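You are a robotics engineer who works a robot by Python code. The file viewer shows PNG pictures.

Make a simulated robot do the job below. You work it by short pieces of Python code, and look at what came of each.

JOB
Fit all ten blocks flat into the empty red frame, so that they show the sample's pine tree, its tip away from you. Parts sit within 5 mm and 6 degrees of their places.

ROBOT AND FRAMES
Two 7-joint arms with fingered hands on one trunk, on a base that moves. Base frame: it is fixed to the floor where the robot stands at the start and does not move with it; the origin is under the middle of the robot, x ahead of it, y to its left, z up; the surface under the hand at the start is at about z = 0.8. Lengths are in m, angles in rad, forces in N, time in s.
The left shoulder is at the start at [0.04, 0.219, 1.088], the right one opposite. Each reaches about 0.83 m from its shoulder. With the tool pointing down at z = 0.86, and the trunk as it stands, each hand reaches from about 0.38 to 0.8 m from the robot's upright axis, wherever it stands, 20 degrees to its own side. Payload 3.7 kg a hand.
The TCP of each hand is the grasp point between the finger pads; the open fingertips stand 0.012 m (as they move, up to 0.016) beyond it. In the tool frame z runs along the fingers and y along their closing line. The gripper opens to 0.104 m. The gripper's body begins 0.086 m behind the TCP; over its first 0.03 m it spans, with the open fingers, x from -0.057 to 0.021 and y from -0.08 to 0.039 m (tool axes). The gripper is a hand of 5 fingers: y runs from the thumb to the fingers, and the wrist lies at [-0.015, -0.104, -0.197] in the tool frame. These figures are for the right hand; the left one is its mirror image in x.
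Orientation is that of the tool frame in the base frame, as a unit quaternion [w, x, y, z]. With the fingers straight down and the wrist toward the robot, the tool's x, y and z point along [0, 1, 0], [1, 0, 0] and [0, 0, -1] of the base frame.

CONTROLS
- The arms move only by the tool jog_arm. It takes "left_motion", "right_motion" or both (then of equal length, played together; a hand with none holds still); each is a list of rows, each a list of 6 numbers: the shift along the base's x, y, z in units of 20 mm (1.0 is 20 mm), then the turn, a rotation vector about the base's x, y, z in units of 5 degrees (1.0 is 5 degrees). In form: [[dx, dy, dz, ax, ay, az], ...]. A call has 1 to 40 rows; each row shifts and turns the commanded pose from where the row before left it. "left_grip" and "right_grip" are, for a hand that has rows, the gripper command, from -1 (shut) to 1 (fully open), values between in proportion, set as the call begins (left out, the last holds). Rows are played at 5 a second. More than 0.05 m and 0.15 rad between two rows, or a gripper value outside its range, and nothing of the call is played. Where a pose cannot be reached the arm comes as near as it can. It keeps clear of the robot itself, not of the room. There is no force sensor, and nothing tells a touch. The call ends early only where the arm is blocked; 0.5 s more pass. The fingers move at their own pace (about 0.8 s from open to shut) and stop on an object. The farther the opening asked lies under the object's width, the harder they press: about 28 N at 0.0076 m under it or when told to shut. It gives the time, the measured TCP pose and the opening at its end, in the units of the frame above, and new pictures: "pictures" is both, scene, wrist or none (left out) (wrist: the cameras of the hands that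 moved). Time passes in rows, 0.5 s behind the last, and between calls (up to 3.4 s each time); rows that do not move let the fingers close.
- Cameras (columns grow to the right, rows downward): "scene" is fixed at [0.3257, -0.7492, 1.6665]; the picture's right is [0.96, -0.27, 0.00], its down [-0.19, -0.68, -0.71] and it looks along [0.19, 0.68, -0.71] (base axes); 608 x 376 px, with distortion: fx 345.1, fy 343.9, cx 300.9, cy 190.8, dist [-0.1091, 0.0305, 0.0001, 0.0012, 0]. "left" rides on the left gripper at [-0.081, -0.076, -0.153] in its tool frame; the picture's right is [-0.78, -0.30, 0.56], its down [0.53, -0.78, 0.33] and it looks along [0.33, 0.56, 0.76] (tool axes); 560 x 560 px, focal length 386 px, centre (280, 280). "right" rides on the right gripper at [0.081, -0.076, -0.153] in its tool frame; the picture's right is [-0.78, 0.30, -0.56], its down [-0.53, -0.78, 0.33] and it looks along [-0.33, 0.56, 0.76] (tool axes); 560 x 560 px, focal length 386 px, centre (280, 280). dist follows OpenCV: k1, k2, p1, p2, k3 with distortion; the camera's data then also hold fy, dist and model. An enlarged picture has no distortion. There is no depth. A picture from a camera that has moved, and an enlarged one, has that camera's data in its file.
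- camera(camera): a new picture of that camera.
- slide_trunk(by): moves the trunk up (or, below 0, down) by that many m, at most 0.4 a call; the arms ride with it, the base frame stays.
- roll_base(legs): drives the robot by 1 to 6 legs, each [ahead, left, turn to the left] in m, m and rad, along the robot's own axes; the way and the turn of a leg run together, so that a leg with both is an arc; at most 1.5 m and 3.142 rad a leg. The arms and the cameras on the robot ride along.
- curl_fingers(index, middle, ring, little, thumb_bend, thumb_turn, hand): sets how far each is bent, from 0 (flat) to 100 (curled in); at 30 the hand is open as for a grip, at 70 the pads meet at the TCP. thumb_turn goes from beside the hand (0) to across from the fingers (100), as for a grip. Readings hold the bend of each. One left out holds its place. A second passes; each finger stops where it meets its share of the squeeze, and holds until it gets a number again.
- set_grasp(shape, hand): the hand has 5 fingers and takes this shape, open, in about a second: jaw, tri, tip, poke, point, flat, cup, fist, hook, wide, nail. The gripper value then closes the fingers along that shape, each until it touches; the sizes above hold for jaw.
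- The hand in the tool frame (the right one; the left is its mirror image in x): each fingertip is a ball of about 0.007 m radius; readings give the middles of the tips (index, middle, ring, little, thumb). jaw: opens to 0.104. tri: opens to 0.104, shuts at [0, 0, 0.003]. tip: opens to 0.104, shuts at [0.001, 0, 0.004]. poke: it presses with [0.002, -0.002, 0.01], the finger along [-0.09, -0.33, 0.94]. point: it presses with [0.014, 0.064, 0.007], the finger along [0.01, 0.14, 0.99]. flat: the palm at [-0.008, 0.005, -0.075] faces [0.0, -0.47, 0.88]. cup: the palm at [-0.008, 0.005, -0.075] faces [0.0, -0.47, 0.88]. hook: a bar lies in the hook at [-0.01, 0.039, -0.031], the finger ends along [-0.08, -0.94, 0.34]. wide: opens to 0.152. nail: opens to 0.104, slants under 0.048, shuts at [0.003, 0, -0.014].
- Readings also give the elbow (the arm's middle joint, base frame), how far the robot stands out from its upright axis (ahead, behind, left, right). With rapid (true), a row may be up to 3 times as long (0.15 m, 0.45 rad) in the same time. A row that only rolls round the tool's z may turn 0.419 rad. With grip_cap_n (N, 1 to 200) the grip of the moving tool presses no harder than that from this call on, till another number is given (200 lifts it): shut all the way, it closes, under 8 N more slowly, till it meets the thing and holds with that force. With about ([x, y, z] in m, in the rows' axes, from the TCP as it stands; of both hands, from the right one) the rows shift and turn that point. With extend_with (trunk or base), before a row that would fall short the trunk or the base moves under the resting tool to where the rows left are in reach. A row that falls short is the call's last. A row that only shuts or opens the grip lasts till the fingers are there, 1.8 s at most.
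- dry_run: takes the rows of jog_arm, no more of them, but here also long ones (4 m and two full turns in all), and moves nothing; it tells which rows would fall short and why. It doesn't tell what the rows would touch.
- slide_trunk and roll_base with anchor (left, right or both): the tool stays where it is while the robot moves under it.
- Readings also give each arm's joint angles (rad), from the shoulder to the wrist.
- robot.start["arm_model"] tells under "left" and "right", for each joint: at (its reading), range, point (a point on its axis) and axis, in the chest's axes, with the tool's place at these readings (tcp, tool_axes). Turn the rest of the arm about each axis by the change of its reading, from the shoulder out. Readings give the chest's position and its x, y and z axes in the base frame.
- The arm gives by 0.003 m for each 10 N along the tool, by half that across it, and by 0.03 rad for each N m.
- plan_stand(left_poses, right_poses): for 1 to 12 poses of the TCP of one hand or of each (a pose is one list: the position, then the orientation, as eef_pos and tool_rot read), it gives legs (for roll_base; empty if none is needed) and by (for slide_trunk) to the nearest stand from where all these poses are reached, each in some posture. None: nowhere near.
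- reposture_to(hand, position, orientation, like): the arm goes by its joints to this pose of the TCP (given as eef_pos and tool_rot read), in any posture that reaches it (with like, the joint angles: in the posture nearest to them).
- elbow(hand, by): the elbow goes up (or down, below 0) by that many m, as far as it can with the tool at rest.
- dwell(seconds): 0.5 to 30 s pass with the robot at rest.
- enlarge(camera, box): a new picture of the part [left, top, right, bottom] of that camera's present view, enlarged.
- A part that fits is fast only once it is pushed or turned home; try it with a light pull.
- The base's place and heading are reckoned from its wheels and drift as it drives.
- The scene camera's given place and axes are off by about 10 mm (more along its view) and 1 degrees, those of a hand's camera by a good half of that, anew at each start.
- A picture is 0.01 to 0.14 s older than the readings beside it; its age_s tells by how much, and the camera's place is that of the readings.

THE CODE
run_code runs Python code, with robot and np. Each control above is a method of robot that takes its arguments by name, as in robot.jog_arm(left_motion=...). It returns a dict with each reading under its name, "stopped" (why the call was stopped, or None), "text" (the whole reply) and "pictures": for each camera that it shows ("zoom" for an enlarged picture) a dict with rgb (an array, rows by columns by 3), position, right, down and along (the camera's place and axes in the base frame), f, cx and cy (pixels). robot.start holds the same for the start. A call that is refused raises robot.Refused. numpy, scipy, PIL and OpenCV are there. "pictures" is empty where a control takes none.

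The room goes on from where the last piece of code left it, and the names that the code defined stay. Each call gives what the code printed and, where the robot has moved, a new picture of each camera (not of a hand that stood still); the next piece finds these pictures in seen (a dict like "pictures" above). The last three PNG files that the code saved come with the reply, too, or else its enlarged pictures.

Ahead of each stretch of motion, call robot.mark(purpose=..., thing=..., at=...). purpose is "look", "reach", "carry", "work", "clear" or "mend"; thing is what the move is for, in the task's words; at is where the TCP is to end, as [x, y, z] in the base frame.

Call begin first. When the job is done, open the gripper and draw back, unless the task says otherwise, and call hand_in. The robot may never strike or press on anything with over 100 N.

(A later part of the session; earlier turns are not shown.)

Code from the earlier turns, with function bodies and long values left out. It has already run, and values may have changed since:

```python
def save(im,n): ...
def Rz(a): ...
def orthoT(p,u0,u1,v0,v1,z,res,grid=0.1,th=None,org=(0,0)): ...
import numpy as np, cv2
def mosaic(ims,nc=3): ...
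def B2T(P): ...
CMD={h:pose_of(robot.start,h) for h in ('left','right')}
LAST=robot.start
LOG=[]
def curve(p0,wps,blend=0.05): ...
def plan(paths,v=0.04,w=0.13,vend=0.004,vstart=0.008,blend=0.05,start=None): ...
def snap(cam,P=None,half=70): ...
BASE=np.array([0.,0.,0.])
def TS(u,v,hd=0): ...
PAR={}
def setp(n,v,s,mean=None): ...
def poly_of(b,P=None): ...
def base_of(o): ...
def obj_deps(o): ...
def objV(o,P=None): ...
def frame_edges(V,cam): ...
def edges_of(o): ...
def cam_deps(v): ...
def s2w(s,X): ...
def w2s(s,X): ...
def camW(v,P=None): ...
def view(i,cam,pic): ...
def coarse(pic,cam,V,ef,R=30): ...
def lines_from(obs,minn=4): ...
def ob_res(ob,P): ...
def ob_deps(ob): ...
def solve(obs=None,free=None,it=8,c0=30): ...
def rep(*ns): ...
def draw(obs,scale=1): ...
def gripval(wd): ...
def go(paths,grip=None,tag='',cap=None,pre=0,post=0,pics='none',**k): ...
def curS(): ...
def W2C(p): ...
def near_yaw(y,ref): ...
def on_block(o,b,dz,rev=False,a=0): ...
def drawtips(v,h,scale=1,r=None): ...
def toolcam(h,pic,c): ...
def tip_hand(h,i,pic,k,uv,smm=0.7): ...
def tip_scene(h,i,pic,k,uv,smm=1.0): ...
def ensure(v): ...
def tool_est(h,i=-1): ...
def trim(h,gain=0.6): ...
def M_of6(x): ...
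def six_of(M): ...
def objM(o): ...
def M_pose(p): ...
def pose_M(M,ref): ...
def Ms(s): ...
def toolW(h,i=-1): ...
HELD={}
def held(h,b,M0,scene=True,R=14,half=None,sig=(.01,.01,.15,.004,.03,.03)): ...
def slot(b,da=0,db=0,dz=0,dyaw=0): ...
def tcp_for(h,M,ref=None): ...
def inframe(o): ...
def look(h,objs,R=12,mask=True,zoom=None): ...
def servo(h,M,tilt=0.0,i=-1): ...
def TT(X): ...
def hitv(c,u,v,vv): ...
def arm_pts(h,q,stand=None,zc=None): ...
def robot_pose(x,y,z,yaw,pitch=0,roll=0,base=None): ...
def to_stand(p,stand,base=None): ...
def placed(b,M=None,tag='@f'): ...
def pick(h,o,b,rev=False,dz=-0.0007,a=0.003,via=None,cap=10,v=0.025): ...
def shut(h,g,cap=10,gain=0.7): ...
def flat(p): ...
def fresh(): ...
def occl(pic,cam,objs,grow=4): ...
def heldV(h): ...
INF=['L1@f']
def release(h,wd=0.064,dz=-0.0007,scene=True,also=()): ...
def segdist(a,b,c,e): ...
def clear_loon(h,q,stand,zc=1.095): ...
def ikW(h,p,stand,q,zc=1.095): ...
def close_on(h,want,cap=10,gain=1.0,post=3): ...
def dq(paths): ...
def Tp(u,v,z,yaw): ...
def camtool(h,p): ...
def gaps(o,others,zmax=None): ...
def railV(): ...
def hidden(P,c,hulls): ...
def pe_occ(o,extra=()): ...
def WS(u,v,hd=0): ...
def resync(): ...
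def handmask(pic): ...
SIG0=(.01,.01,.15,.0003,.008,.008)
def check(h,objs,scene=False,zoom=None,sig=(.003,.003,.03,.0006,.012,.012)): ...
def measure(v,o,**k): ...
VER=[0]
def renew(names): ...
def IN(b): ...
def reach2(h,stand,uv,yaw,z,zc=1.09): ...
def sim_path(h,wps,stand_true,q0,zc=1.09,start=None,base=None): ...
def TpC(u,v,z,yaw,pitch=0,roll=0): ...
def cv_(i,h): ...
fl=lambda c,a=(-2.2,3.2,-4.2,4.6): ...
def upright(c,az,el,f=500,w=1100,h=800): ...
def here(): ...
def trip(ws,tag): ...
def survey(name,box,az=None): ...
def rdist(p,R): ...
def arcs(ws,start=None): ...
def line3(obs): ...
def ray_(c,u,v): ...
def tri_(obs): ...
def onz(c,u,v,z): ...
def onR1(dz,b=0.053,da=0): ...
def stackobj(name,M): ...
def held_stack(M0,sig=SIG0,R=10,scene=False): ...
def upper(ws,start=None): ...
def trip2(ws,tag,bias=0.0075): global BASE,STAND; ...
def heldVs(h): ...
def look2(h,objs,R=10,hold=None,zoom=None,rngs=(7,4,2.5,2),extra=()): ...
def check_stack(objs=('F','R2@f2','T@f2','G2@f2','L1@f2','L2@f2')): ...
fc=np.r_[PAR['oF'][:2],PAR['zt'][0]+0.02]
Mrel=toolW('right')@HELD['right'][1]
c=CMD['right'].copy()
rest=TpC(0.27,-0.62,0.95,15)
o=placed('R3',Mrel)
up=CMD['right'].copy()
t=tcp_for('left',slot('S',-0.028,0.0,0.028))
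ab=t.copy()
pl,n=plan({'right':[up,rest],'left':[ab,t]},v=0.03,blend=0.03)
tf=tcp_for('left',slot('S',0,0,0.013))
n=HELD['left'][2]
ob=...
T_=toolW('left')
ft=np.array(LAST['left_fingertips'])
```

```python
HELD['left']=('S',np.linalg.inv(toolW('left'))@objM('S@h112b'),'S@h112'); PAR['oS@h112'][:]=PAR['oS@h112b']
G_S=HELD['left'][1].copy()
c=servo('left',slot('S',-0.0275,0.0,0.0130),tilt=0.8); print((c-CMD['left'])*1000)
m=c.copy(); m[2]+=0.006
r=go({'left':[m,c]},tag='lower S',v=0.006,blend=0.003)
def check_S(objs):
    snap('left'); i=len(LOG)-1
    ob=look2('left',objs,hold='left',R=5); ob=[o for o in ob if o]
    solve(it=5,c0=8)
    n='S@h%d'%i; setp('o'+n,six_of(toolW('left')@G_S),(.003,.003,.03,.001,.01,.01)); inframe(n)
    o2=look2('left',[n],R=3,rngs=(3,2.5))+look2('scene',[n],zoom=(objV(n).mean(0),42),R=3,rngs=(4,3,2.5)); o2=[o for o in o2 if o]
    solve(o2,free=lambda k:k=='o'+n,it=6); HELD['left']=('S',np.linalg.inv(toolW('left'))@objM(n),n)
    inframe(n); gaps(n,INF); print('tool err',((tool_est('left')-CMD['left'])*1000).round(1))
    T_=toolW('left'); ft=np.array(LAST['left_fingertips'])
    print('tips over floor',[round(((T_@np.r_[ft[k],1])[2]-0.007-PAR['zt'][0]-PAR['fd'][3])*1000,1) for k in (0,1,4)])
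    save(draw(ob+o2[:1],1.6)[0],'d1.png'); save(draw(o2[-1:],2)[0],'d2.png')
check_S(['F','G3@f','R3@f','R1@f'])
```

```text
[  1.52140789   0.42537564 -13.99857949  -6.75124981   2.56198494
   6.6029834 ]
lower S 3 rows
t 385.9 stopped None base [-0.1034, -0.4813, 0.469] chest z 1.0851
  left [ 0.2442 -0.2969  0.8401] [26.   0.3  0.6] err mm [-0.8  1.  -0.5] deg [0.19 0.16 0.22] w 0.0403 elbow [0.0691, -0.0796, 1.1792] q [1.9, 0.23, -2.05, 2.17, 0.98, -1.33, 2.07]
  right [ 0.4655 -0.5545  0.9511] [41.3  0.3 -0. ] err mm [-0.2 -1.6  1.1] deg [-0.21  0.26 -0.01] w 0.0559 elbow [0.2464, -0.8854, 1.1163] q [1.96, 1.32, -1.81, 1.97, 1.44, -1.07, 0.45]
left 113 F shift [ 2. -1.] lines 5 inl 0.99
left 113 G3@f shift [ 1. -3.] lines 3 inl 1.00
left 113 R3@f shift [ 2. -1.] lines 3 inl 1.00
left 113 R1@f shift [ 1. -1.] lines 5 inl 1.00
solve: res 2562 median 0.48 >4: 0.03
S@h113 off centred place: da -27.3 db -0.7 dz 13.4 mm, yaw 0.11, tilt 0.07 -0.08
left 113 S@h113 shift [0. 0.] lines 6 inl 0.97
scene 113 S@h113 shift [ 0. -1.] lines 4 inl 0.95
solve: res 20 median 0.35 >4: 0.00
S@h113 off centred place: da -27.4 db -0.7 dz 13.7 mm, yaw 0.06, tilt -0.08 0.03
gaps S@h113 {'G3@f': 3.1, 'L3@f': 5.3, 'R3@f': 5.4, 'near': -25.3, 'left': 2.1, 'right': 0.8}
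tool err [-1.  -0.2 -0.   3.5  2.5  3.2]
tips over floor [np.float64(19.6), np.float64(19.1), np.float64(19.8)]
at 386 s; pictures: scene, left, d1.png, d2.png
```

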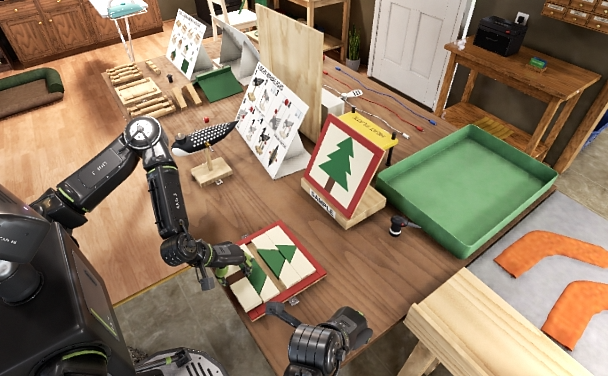

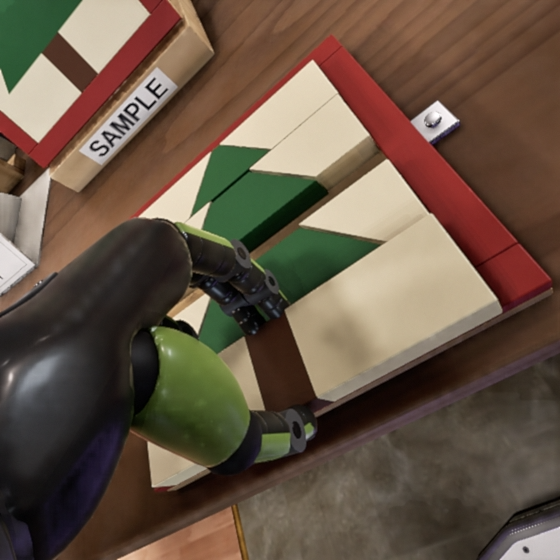

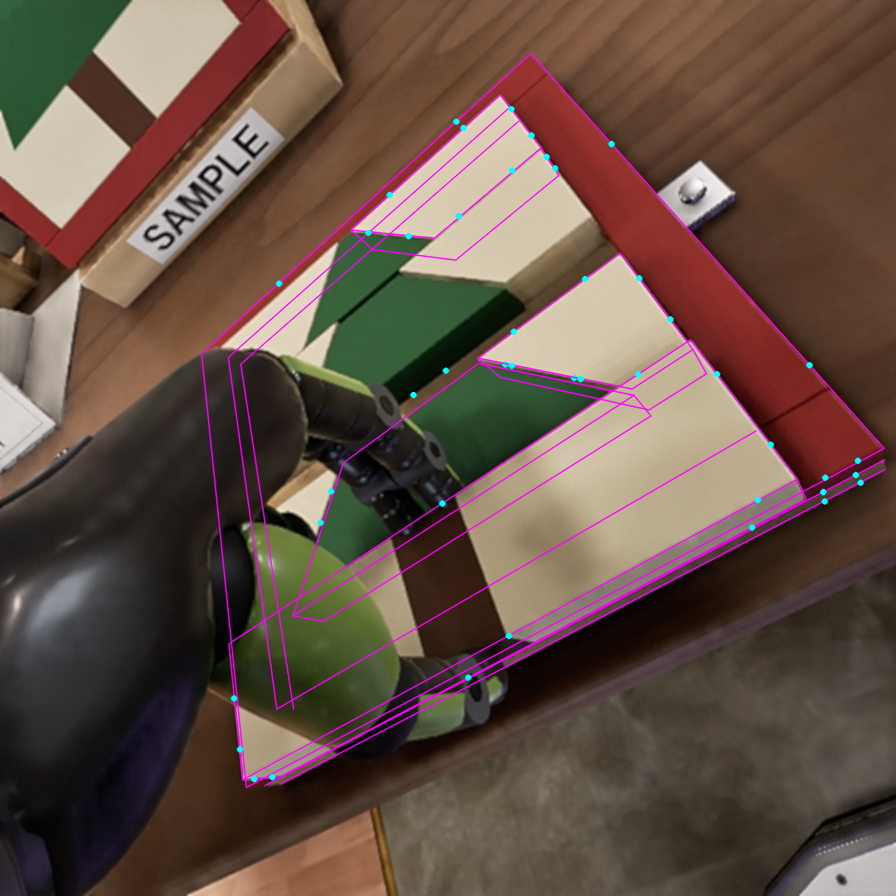

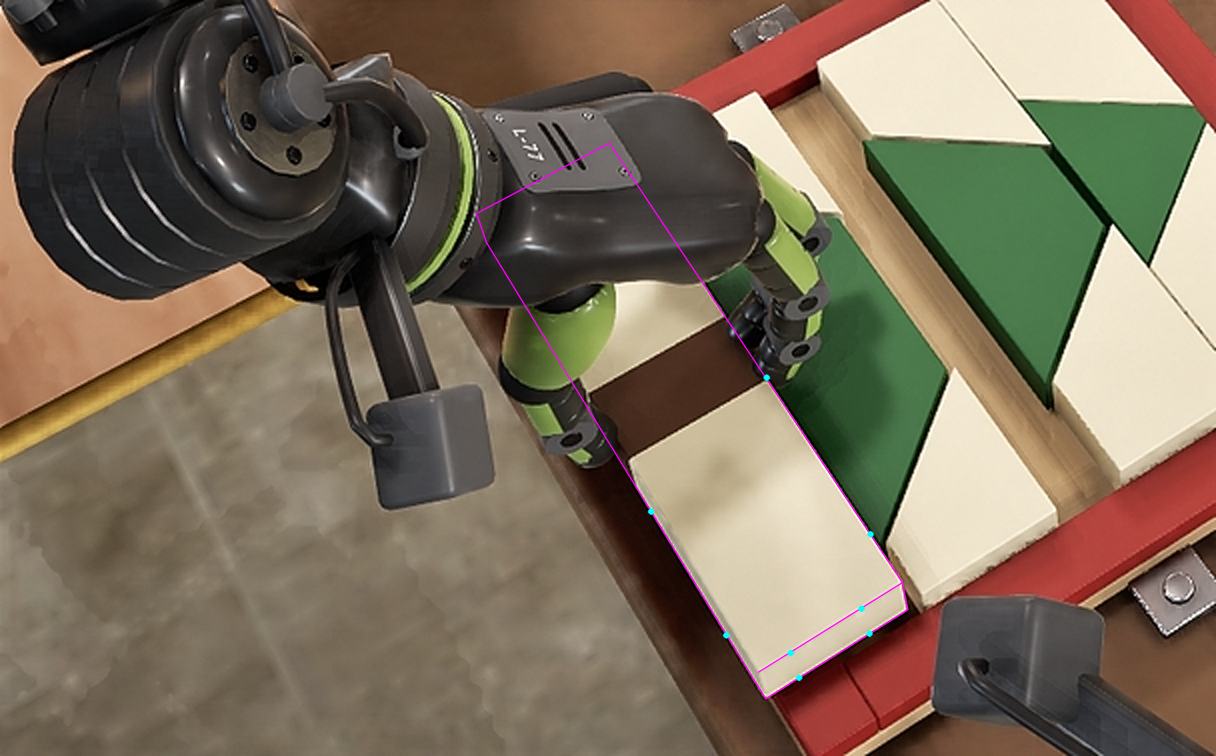

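```python
c=servo('left',slot('S',0.0010,0.0,0.0127)); print((c-CMD['left'])*1000)
m=servo('left',slot('S',-0.024,0.0,0.0127))
robot.mark(purpose='work',thing='third row of blocks, pushed home with the bottom strip',at=[float(x) for x in c[:3]])
r=go({'left':[m,c]},tag='push row 3',v=0.0045,vstart=0.003,vend=0.002,blend=0.002)
def shift_names(names,da):
    renew(names)
    for o in INF:
        if base_of(o) in names:
            x=six_of(slot(base_of(o),da[base_of(o)],six_of(np.linalg.inv(slot(base_of(o)))@objM(o))[1])); setp('o'+o,x[:3],[.004,.004,.05])
shift_names(['L3','G3','R3','G2'],dict(L3=0.001,G3=0.001,R3=0.001,G2=0.001)); renew(['L2','R2','T'])
check_S(['F']+[o for o in INF if base_of(o) in('R3','R1','R2','G3','G2','T')])
ob=look2('scene',['F']+INF,R=2,zoom=(fc,42),rngs=(3,2.5,2),extra=[HELD['left'][2]]); ob=[o for o in ob if o]; solve(it=5,c0=6)
for k in INF: inframe(k)
```

```text
[ 2.51788675e+01  1.31603060e+01 -1.00111479e+00 -1.07126936e+00
 -2.22044605e-13  0.00000000e+00]
push row 3 7 rows
t 387.6 stopped None base [-0.1034, -0.4813, 0.469] chest z 1.0851
  left [ 0.2682 -0.2859  0.8395] [26.1  0.3  0.6] err mm [-2.  -1.1 -0.1] deg [0.35 0.16 0.22] w 0.0403 elbow [0.0645, -0.0764, 1.1747] q [1.88, 0.25, -2.05, 2.08, 0.99, -1.28, 1.98]
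  right [ 0.4655 -0.5546  0.9511] [41.3  0.3 -0. ] err mm [-0.2 -1.7  1.1] deg [-0.21  0.26 -0.01] w 0.0559 elbow [0.2464, -0.8854, 1.1163] q [1.96, 1.32, -1.81, 1.97, 1.44, -1.07, 0.45]
left 114 F shift [ 2. -1.] lines 4 inl 0.97
left 114 T@f7 shift [ 3. -2.] lines 3 inl 0.88
left 114 R2@f7 shift [4. 0.] lines 4 inl 0.96
left 114 G2@f6 shift [ 5. -3.] lines 3 inl 0.93
left 114 G3@f6 shift [ 2. -1.] lines 3 inl 0.97
left 114 R1@f shift [ 2. -1.] lines 5 inl 0.99
left 114 R3@f6 shift [ 3. -1.] lines 3 inl 1.00
solve: res 2632 median 0.48 >4: 0.03
S@h114 off centred place: da 0.6 db -0.4 dz 12.4 mm, yaw 0.10, tilt 0.09 0.02
left 114 S@h114 shift [0. 0.] lines 6 inl 0.97
scene 114 S@h114 shift [0. 0.] lines 5 inl 0.94
solve: res 22 median 0.28 >4: 0.00
S@h114 off centred place: da 0.4 db -0.2 dz 12.6 mm, yaw 0.14, tilt 0.05 0.22
gaps S@h114 {'G3@f6': 0.8, 'L3@f6': 0.7, 'R3@f6': 0.0, 'near': 2.4, 'left': 1.7, 'right': 1.2}
tool err [-1.9 -1.7 -0.1  4.9  2.4  2.9]
tips over floor [np.float64(18.5), np.float64(18.8), np.float64(18.9)]
scene 114 F shift [0. 0.] lines 6 inl 0.97
scene 114 L1@f3 shift [0. 0.] lines 4 inl 1.00
scene 114 L2@f7 shift [ 0. -1.] lines 4 inl 1.00
scene 114 T@f7 shift [-1.  0.] lines 3 inl 0.98
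scene 114 R2@f7 shift [1. 0.] lines 4 inl 1.00
scene 114 G2@f6 shift [-1.  2.] lines 4 inl 0.96
scene 114 G3@f6 shift [-1.  1.] lines 2 inl 1.00
scene 114 R1@f shift [0. 0.] lines 4 inl 1.00
scene 114 L3@f6 shift [ 0. -1.] lines 1 inl 1.00
scene 114 R3@f6 shift [0. 0.] lines 3 inl 0.98
solve: res 2724 median 0.48 >4: 0.03
L1@f3 off centred place: da 2.0 db 0.5 dz 0.0 mm, yaw -0.11, tilt 0.00 0.00
L2@f7 off centred place: da 2.1 db -0.8 dz 0.0 mm, yaw -0.93, tilt 0.00 0.00
T@f7 off centred place: da 2.6 db -0.0 dz 0.0 mm, yaw -0.05, tilt 0.00 0.00
R2@f7 off centred place: da 1.2 db -1.0 dz 0.0 mm, yaw -0.07, tilt 0.00 0.00
G2@f6 off centred place: da 1.6 db -0.5 dz 0.0 mm, yaw 0.29, tilt 0.00 0.00
G3@f6 off centred place: da 1.7 db 0.3 dz 0.0 mm, yaw 0.96, tilt 0.00 0.00
R1@f off centred place: da 1.9 db -1.1 dz 0.0 mm, yaw 0.26, tilt 0.00 0.00
L3@f6 off centred place: da 1.5 db -0.4 dz 0.0 mm, yaw -2.49, tilt 0.00 0.00
R3@f6 off centred place: da 0.7 db -1.2 dz 0.0 mm, yaw 0.24, tilt 0.00 0.00
at 388 s; pictures: scene, left, d1.png, d2.png
```

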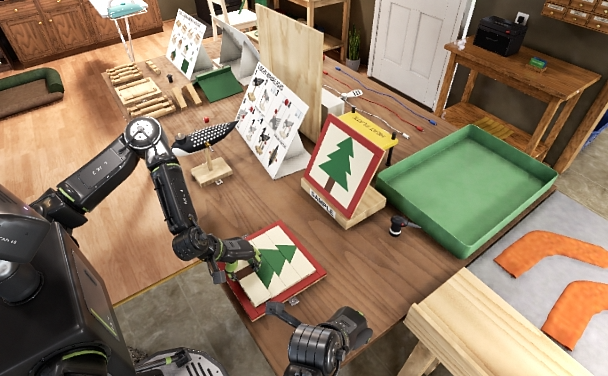

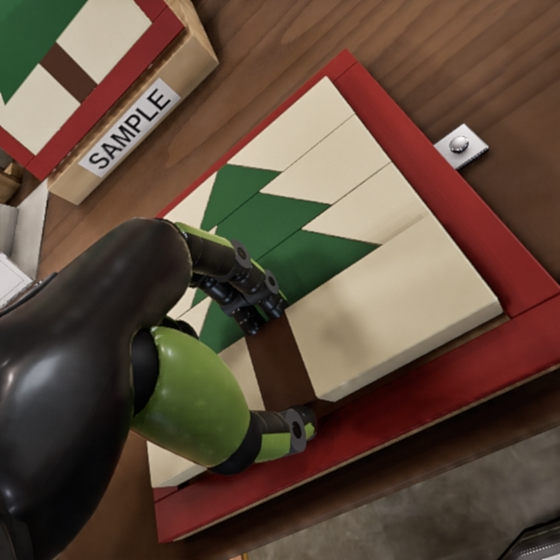

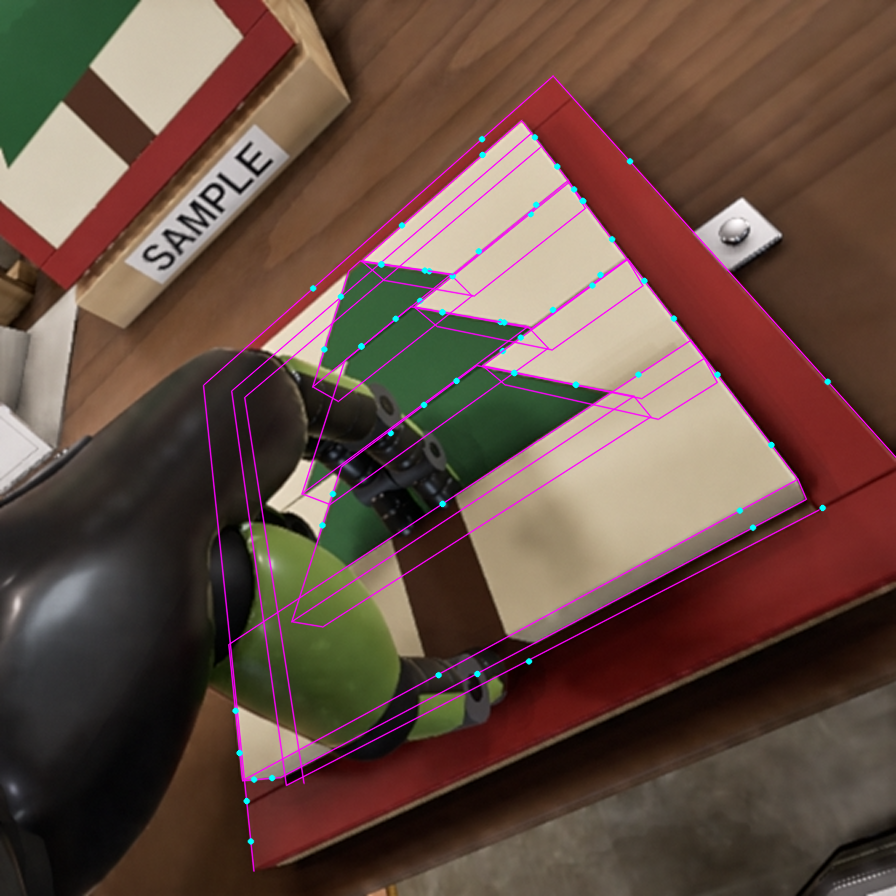

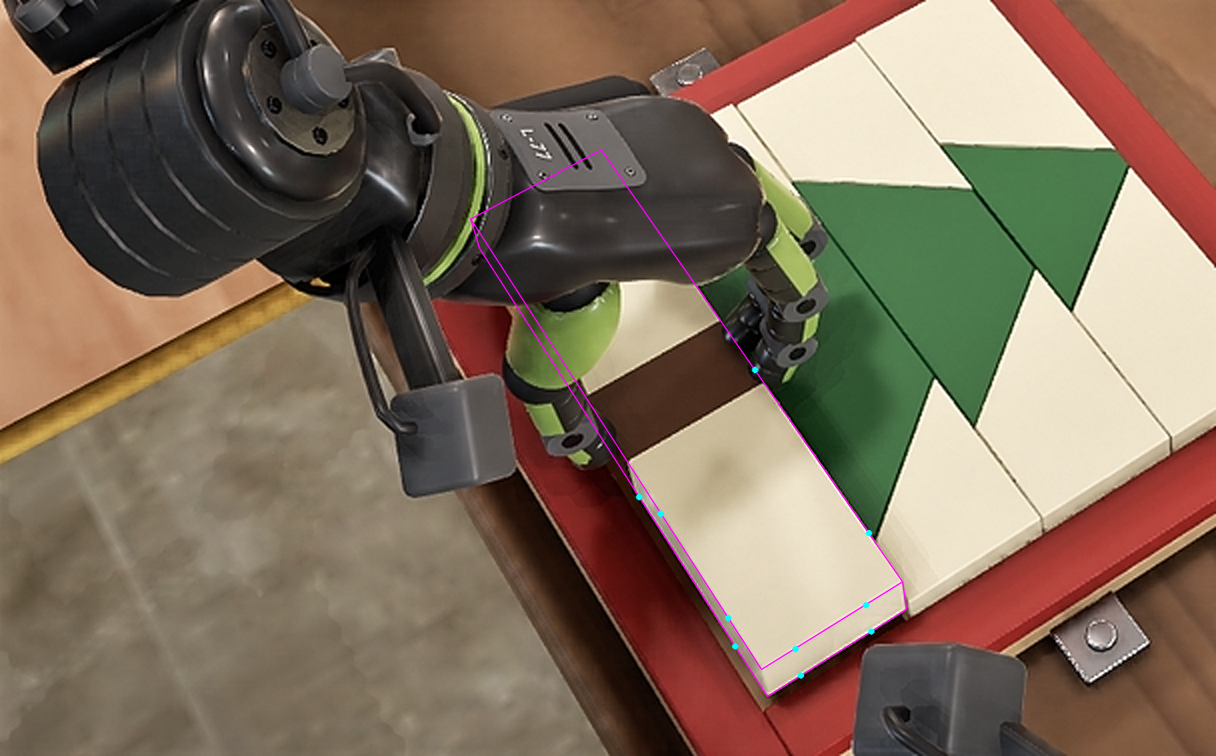

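```python
c=CMD['left'].copy(); c[:3]+=Rz(c[3])@[-0.0008,0.0002,-0.0003]
robot.mark(purpose='carry',thing='bottom strip block, let down into its gap',at=[float(x) for x in c[:3]])
r=go({'left':[c]},grip={'left':0.064},post=2,tag='release S'); HELD.pop('left')
o=placed('S',slot('S',0,0)); INF.append(o)
snap('left'); ob=look2('left',['F',o],R=6); solve(it=5,c0=8); inframe(o); gaps(o,INF)
save(draw(ob,1.6)[0],'d1.png')
save(cv2.resize(snap('scene',objV(o).mean(0),42)['rgb'],None,fx=2,fy=2,interpolation=cv2.INTER_CUBIC),'d2.png')
```

```text
release S 1 rows
t 389.0 stopped None base [-0.1034, -0.4813, 0.469] chest z 1.0848
  left [ 0.2659 -0.2856  0.838 ] [26.1  0.3  0.6] err mm [-3.5 -0.6 -1.3] deg [0.35 0.16 0.22] w 0.0654 elbow [0.0675, -0.0795, 1.1776] q [1.9, 0.24, -2.06, 2.09, 0.99, -1.27, 2.0]
  right [ 0.4655 -0.5545  0.9512] [41.3  0.4  0. ] err mm [-0.2 -1.6  1.2] deg [-0.21  0.36  0.04] w 0.0559 elbow [0.2476, -0.8879, 1.1183] q [1.96, 1.32, -1.81, 1.97, 1.44, -1.07, 0.45]
left 115 F shift [-2.  2.] lines 4 inl 0.94
left 115 S@f shift [-1.  1.] lines 6 inl 0.98
solve: res 2744 median 0.48 >4: 0.03
S@f off centred place: da 1.9 db -0.4 dz 0.0 mm, yaw 0.07, tilt 0.00 0.00
gaps S@f {'G3@f6': -1.7, 'L3@f6': -0.2, 'R3@f6': -1.3, 'near': 3.9, 'left': 1.6, 'right': 0.9}
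at 389 s; pictures: scene, left, d1.png, d2.png
```

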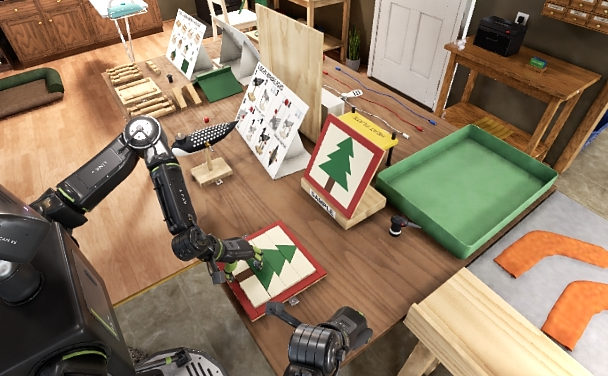

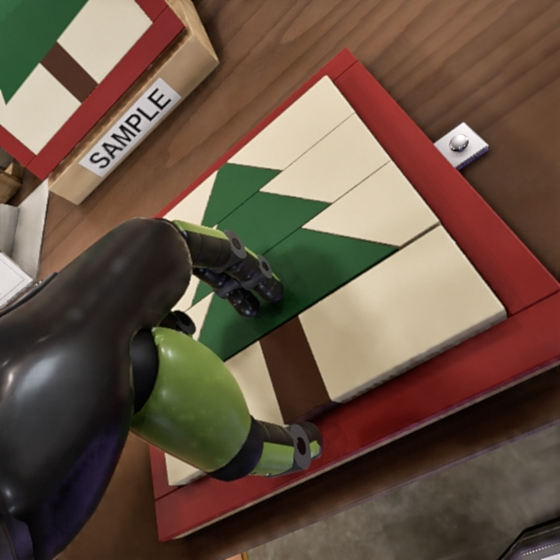

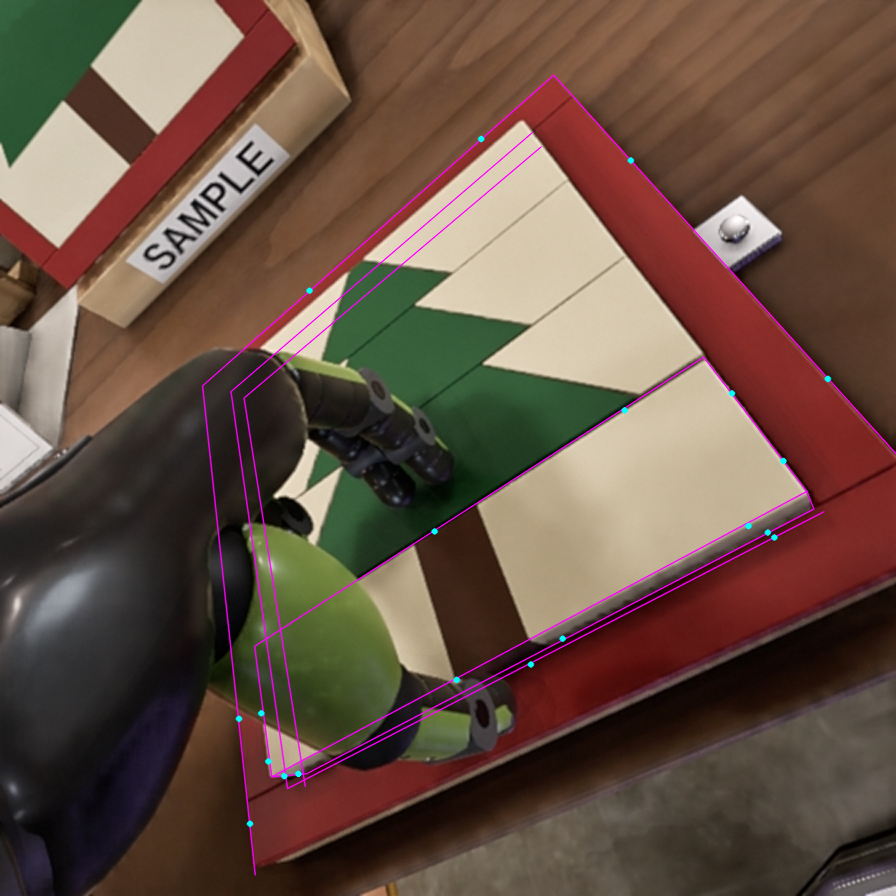

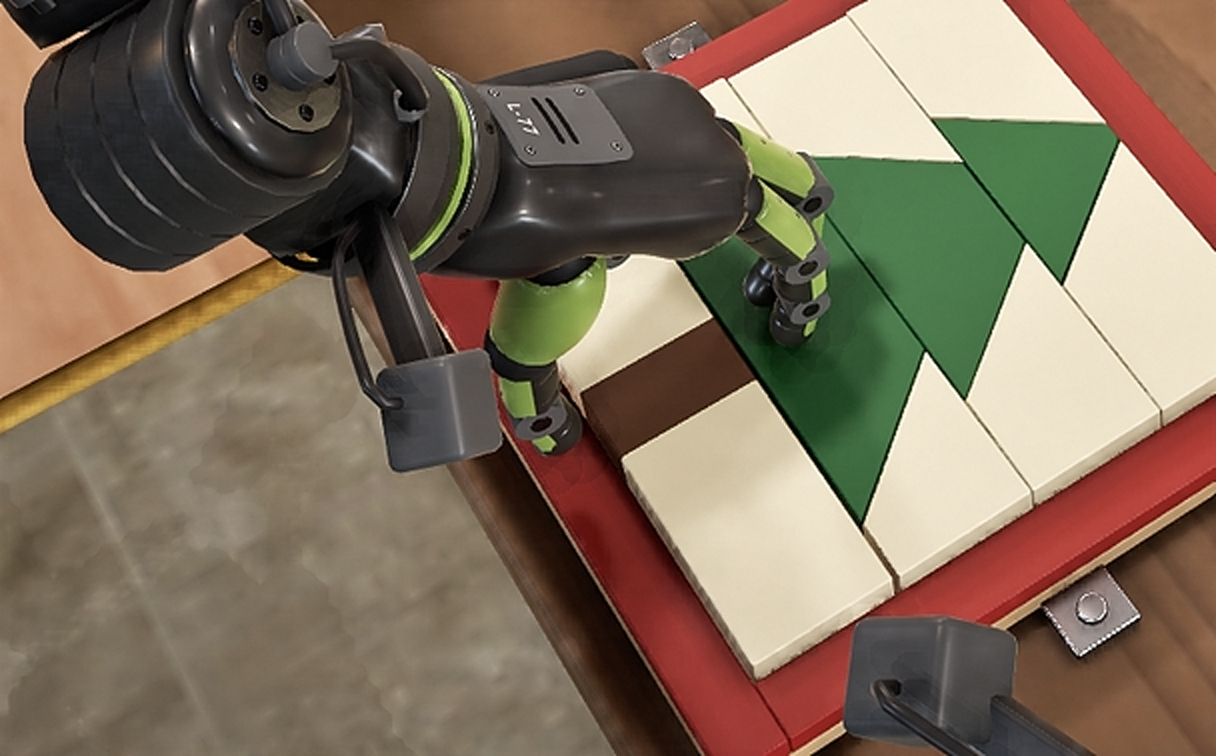

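```python
up=CMD['left'].copy(); up[2]+=0.05
restL=robot_pose(0.39,0.19,1.02,0,5); restR=robot_pose(0.43,-0.33,1.0,10,0)
restL[3]=near_yaw(restL[3],up[3]); restR[3]=near_yaw(restR[3],CMD['right'][3])
print(dq({'left':[up,restL],'right':[restR]}))
q=np.array(LAST['left_joint angles'])
for p in curve(CMD['left'],[up,restL])[::8]: q,e,pts=ikW('left',p,BASE,q,1.087)
print(clear_loon('left',q,TS(*here()),1.087))
robot.mark(purpose='clear',thing='finished pine tree in the red frame',at=[float(x) for x in restL[:3]])
r=go({'left':[up]},v=0.025,vend=0.015,tag='lift off S')
r=go({'left':[restL],'right':[restR]},grip={'left':0.104,'right':0.104},v=0.035,tag='draw back')
```

```text
every row is in reach left 
([np.float64(0.273), np.float64(0.265), np.float64(0.217), np.float64(0.388)], array([-0.03,  0.17,  1.22]))
lift off S 3 rows
t 390.1 stopped None base [-0.1034, -0.4813, 0.469] chest z 1.0855
  left [ 0.2667 -0.2846  0.8902] [25.6  0.1  0.6] err mm [-2.7  0.4  0.9] deg [-0.16 -0.    0.25] w 0.0654 elbow [0.0517, -0.0741, 1.2104] q [2.0, 0.28, -1.98, 2.1, 1.13, -1.28, 1.9]
  right [ 0.4655 -0.5545  0.9513] [41.3  0.4  0. ] err mm [-0.2 -1.6  1.3] deg [-0.21  0.36  0.04] w 0.0559 elbow [0.2457, -0.8879, 1.1221] q [1.96, 1.32, -1.81, 1.97, 1.44, -1.06, 0.45]
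draw back 10 rows
t 392.6 stopped None base [-0.1034, -0.4813, 0.469] chest z 1.0852
  left [ 0.1565 -0.1345  1.0198] [27.   4.9  0.3] err mm [-2.1  1.1 -0.2] deg [ 0.12 -0.09  0.32] w 0.0945 elbow [-0.1733, 0.0243, 1.2135] q [2.39, 1.02, -1.94, 2.4, 1.38, -1.34, 1.38]
  right [ 0.4273 -0.5826  1.0007] [37.   0.1  0.1] err mm [-2.  -1.2  0.7] deg [0.15 0.1  0.05] w 0.0946 elbow [0.2239, -0.9089, 1.1157] q [2.07, 1.42, -1.72, 2.08, 1.5, -1.27, 0.52]
at 393 s; pictures: scene, right, left
```

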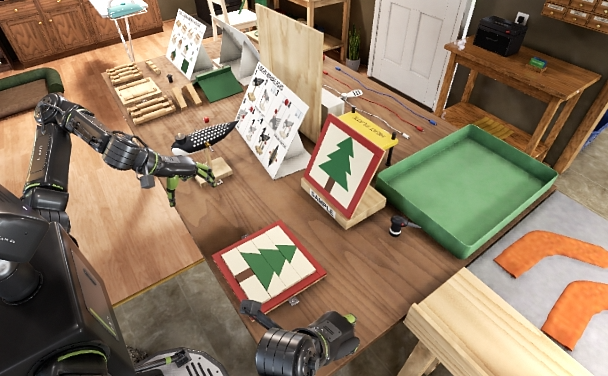

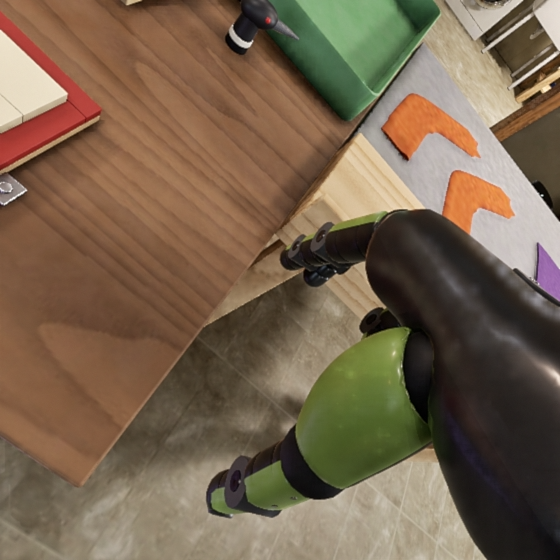

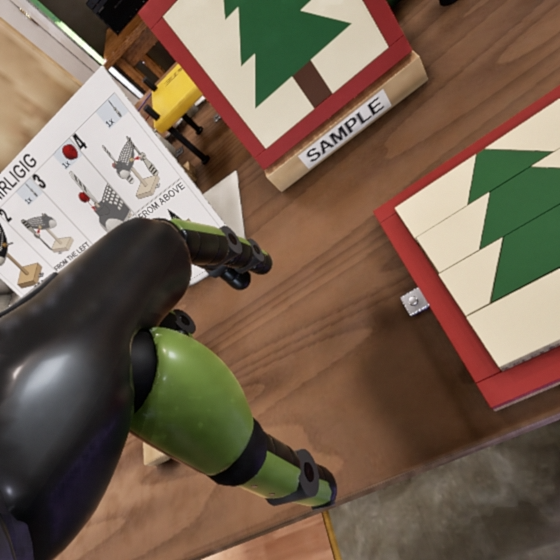

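```python
fresh(); snap('left'); snap('right')
VER[0]+=1
for i,o in enumerate(INF):
    b=base_of(o); n='%s@f%d'%(b,VER[0]); setp('o'+n,six_of(slot(b,0.001,0))[:3],[.005,.005,.08]); INF[i]=n
ob=look2('scene',['F']+INF,R=2,zoom=(fc,44),rngs=(3,2.5,2))
ob2=look2('left',['F']+[o for o in INF if base_of(o)[0]!='R'],R=3,rngs=(3,2.5,2)); solve(it=6,c0=6)
for k in INF: inframe(k)
ps=LOG[-1]['pics']['scene'][-1]
save(cv2.resize(ps['rgb'],None,fx=2,fy=2,interpolation=cv2.INTER_CUBIC),'d1.png')
cS=camW(view(-1,'scene',ps)); zt_=PAR['zt'][0]+PAR['fd'][3]+PAR['ht'][1]
a=orthoT(cS,0.2835-0.135,0.2835+0.135,-0.294-0.135,-0.294+0.135,zt_,0.0004,1.0)
zl=robot.enlarge(camera='left',box=[370,70,560,420])['pictures']['zoom']['rgb']
save(mosaic([a,zl]),'d2.png')
s0=robot.start['pictures']['scene']['rgb']; s1=robot.camera(camera='scene')['pictures']['scene']['rgb']
df=np.clip(np.abs(cv2.blur(s0,(3,3)).astype(int)-cv2.blur(s1,(3,3))).max(-1)*3,0,255).astype(np.uint8)
save(cv2.resize(np.vstack([np.hstack([s0,s1]),np.hstack([np.dstack([df]*3),np.zeros_like(s0)])]),None,fx=1.4,fy=1.4),'d3.png')
```

```text
scene 118 F shift [-1.  1.] lines 5 inl 0.97
scene 118 L1@f8 shift [ 1. -1.] lines 4 inl 1.00
scene 118 L2@f8 shift [1. 0.] lines 4 inl 1.00
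scene 118 T@f8 shift [ 1. -1.] lines 3 inl 1.00
scene 118 R2@f8 shift [2. 1.] lines 4 inl 1.00
scene 118 G2@f8 shift [1. 1.] lines 4 inl 1.00
scene 118 G3@f8 shift [0. 0.] lines 4 inl 1.00
scene 118 R1@f8 shift [2. 1.] lines 4 inl 0.99
scene 118 L3@f8 shift [-1.  0.] lines 4 inl 1.00
scene 118 R3@f8 shift [1. 2.] lines 4 inl 1.00
scene 118 S@f8 shift [-2.  1.] lines 5 inl 0.99
left 118 F shift [1. 2.] lines 3 inl 0.99
left 118 L1@f8 shift [-1.  1.] lines 4 inl 1.00
left 118 L2@f8 shift [0. 1.] lines 4 inl 0.98
left 118 T@f8 shift [0. 1.] lines 3 inl 0.92
left 118 G2@f8 shift [0. 1.] lines 3 inl 0.90
left 118 G3@f8 shift [-1.  3.] lines 3 inl 1.00
left 118 L3@f8 shift [0. 2.] lines 4 inl 1.00
left 118 S@f8 shift [0. 3.] lines 4 inl 0.98
solve: res 2890 median 0.49 >4: 0.03
L1@f8 off centred place: da 2.0 db 0.6 dz 0.0 mm, yaw -0.14, tilt 0.00 0.00
L2@f8 off centred place: da 1.8 db -0.8 dz 0.0 mm, yaw -0.33, tilt 0.00 0.00
T@f8 off centred place: da 2.3 db 0.4 dz 0.0 mm, yaw 0.17, tilt 0.00 0.00
R2@f8 off centred place: da 1.2 db -1.3 dz 0.0 mm, yaw 0.08, tilt 0.00 0.00
G2@f8 off centred place: da 1.0 db -0.5 dz 0.0 mm, yaw -0.07, tilt 0.00 0.00
G3@f8 off centred place: da 0.3 db 1.5 dz 0.0 mm, yaw 0.37, tilt 0.00 0.00
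R1@f8 off centred place: da 1.7 db -1.2 dz 0.0 mm, yaw 0.05, tilt 0.00 0.00
L3@f8 off centred place: da 0.5 db 0.7 dz 0.0 mm, yaw 0.16, tilt 0.00 0.00
R3@f8 off centred place: da 0.7 db -1.2 dz 0.0 mm, yaw 0.34, tilt 0.00 0.00
S@f8 off centred place: da -0.6 db 0.5 dz 0.0 mm, yaw -0.17, tilt 0.00 0.00
at 398 s; pictures: d1.png, d2.png, d3.png
```

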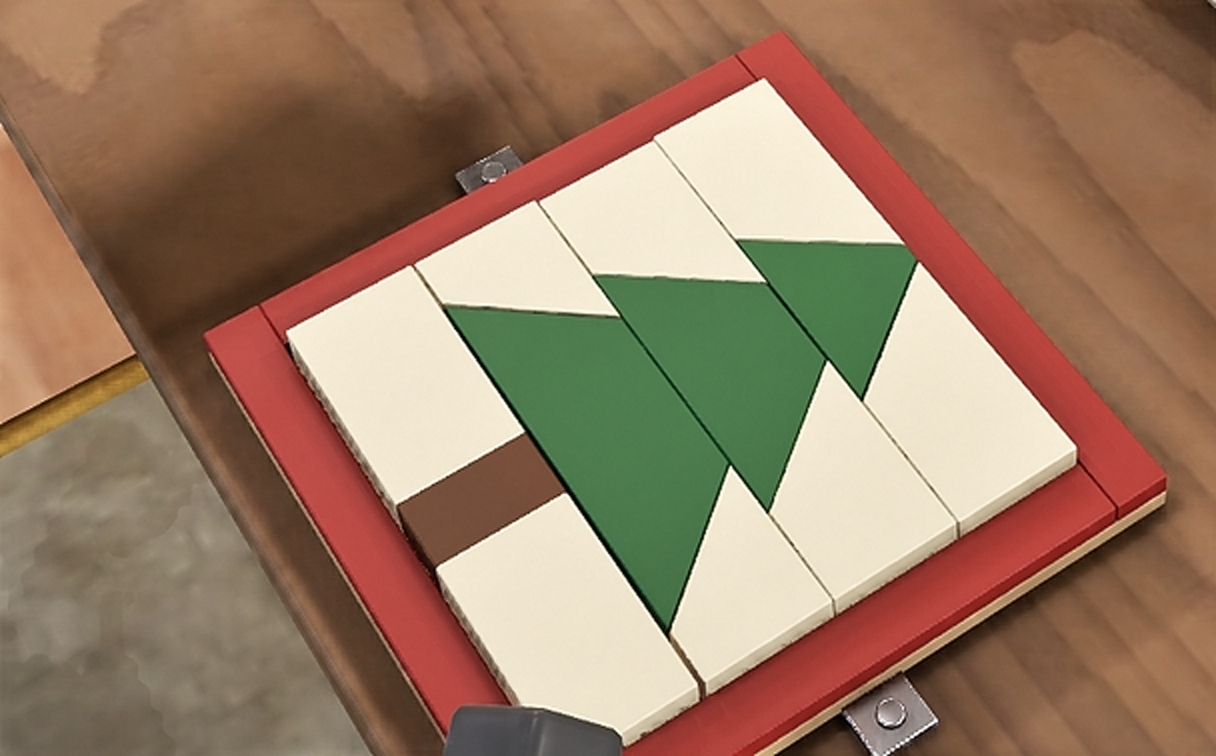

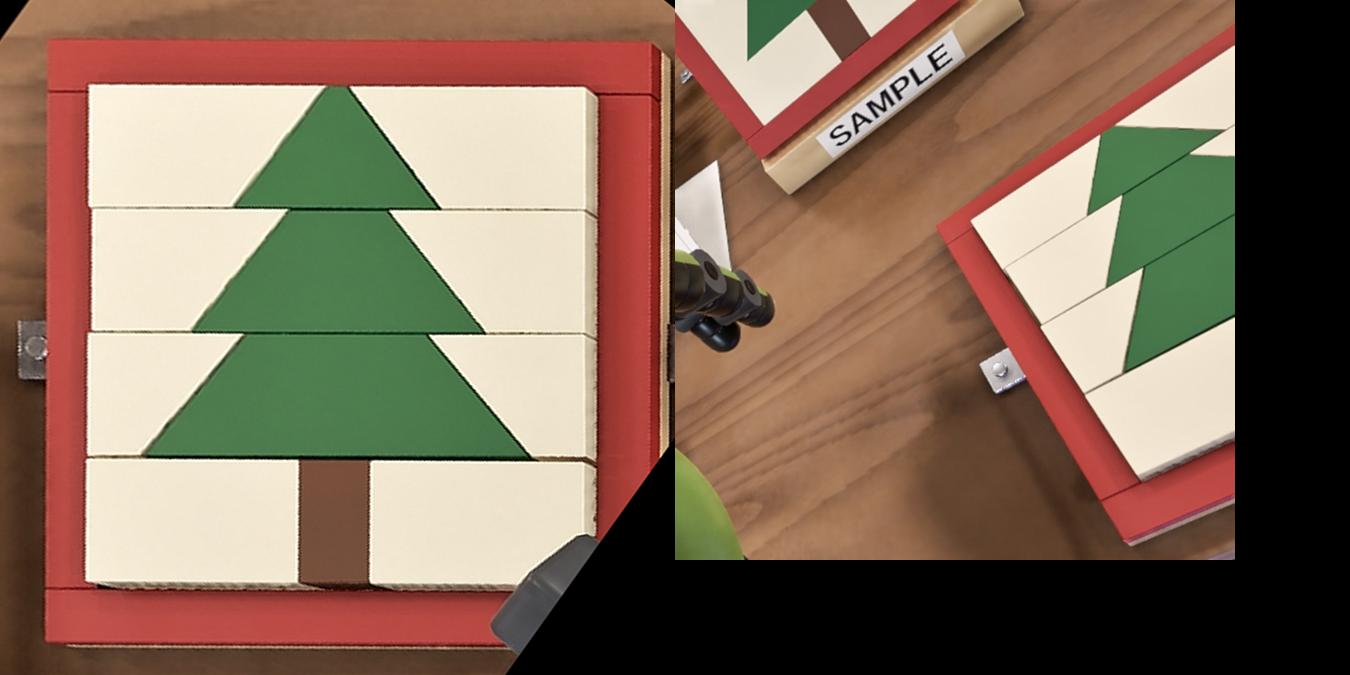

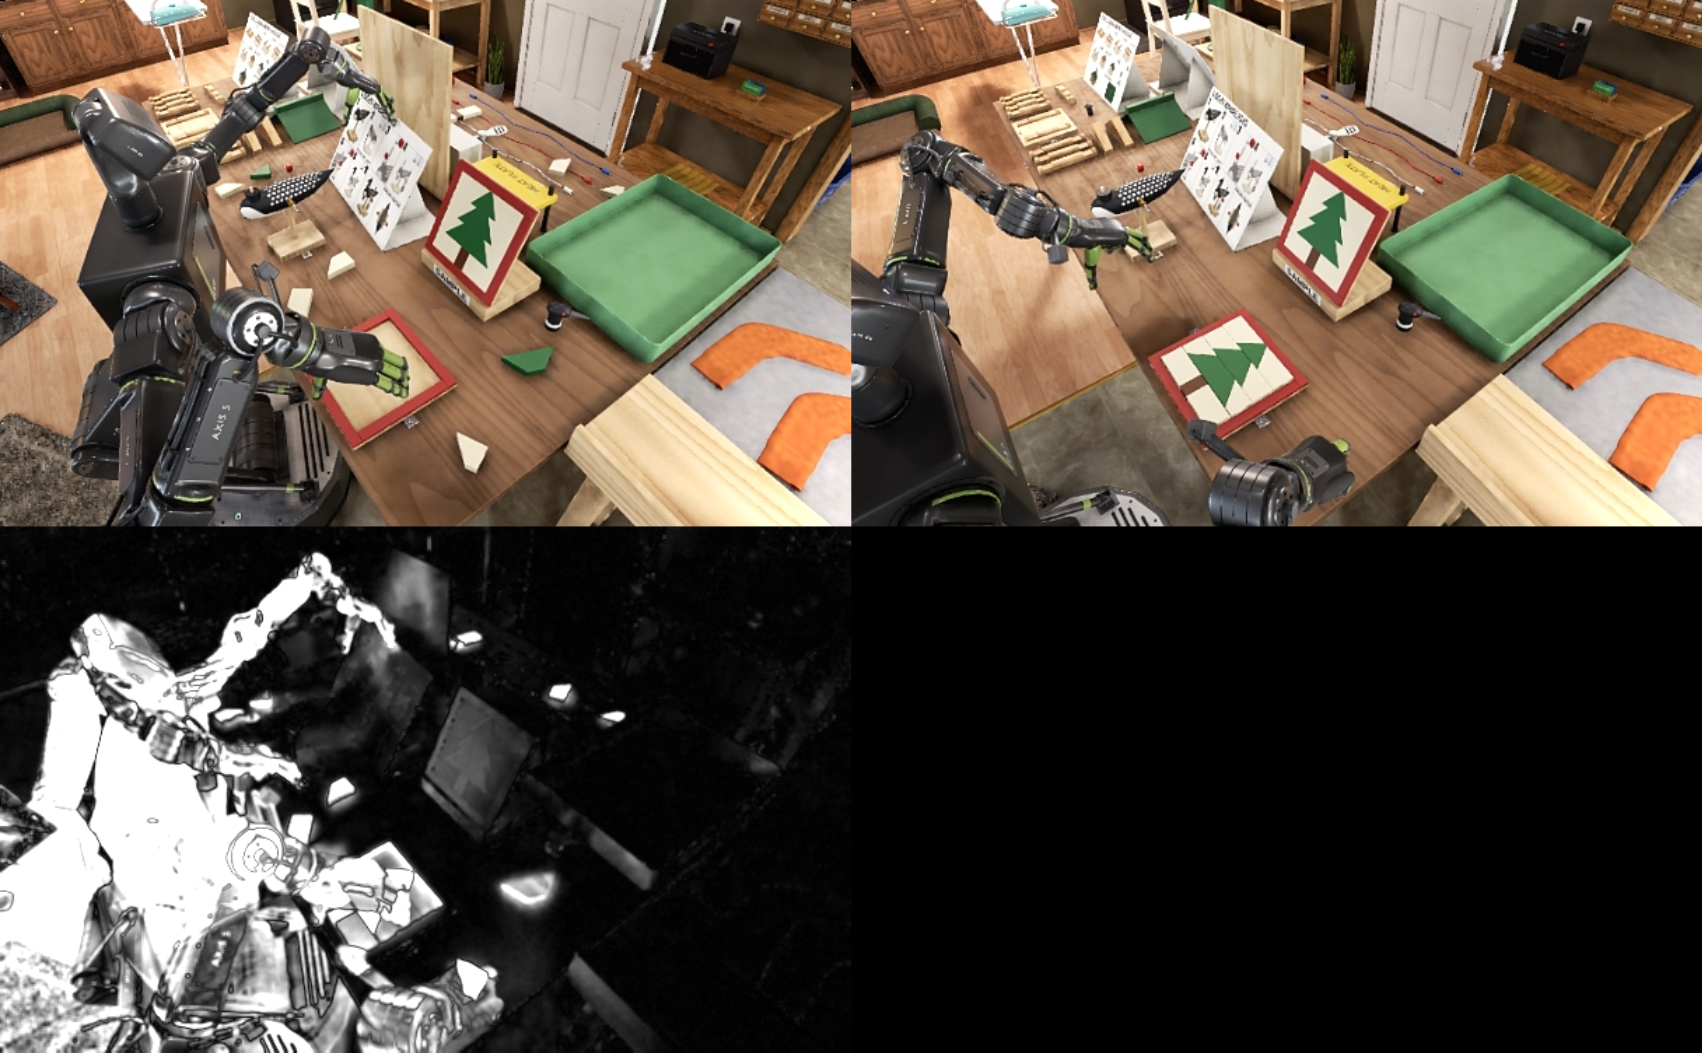

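Request:
hand_in()

```text
Handed in.
```

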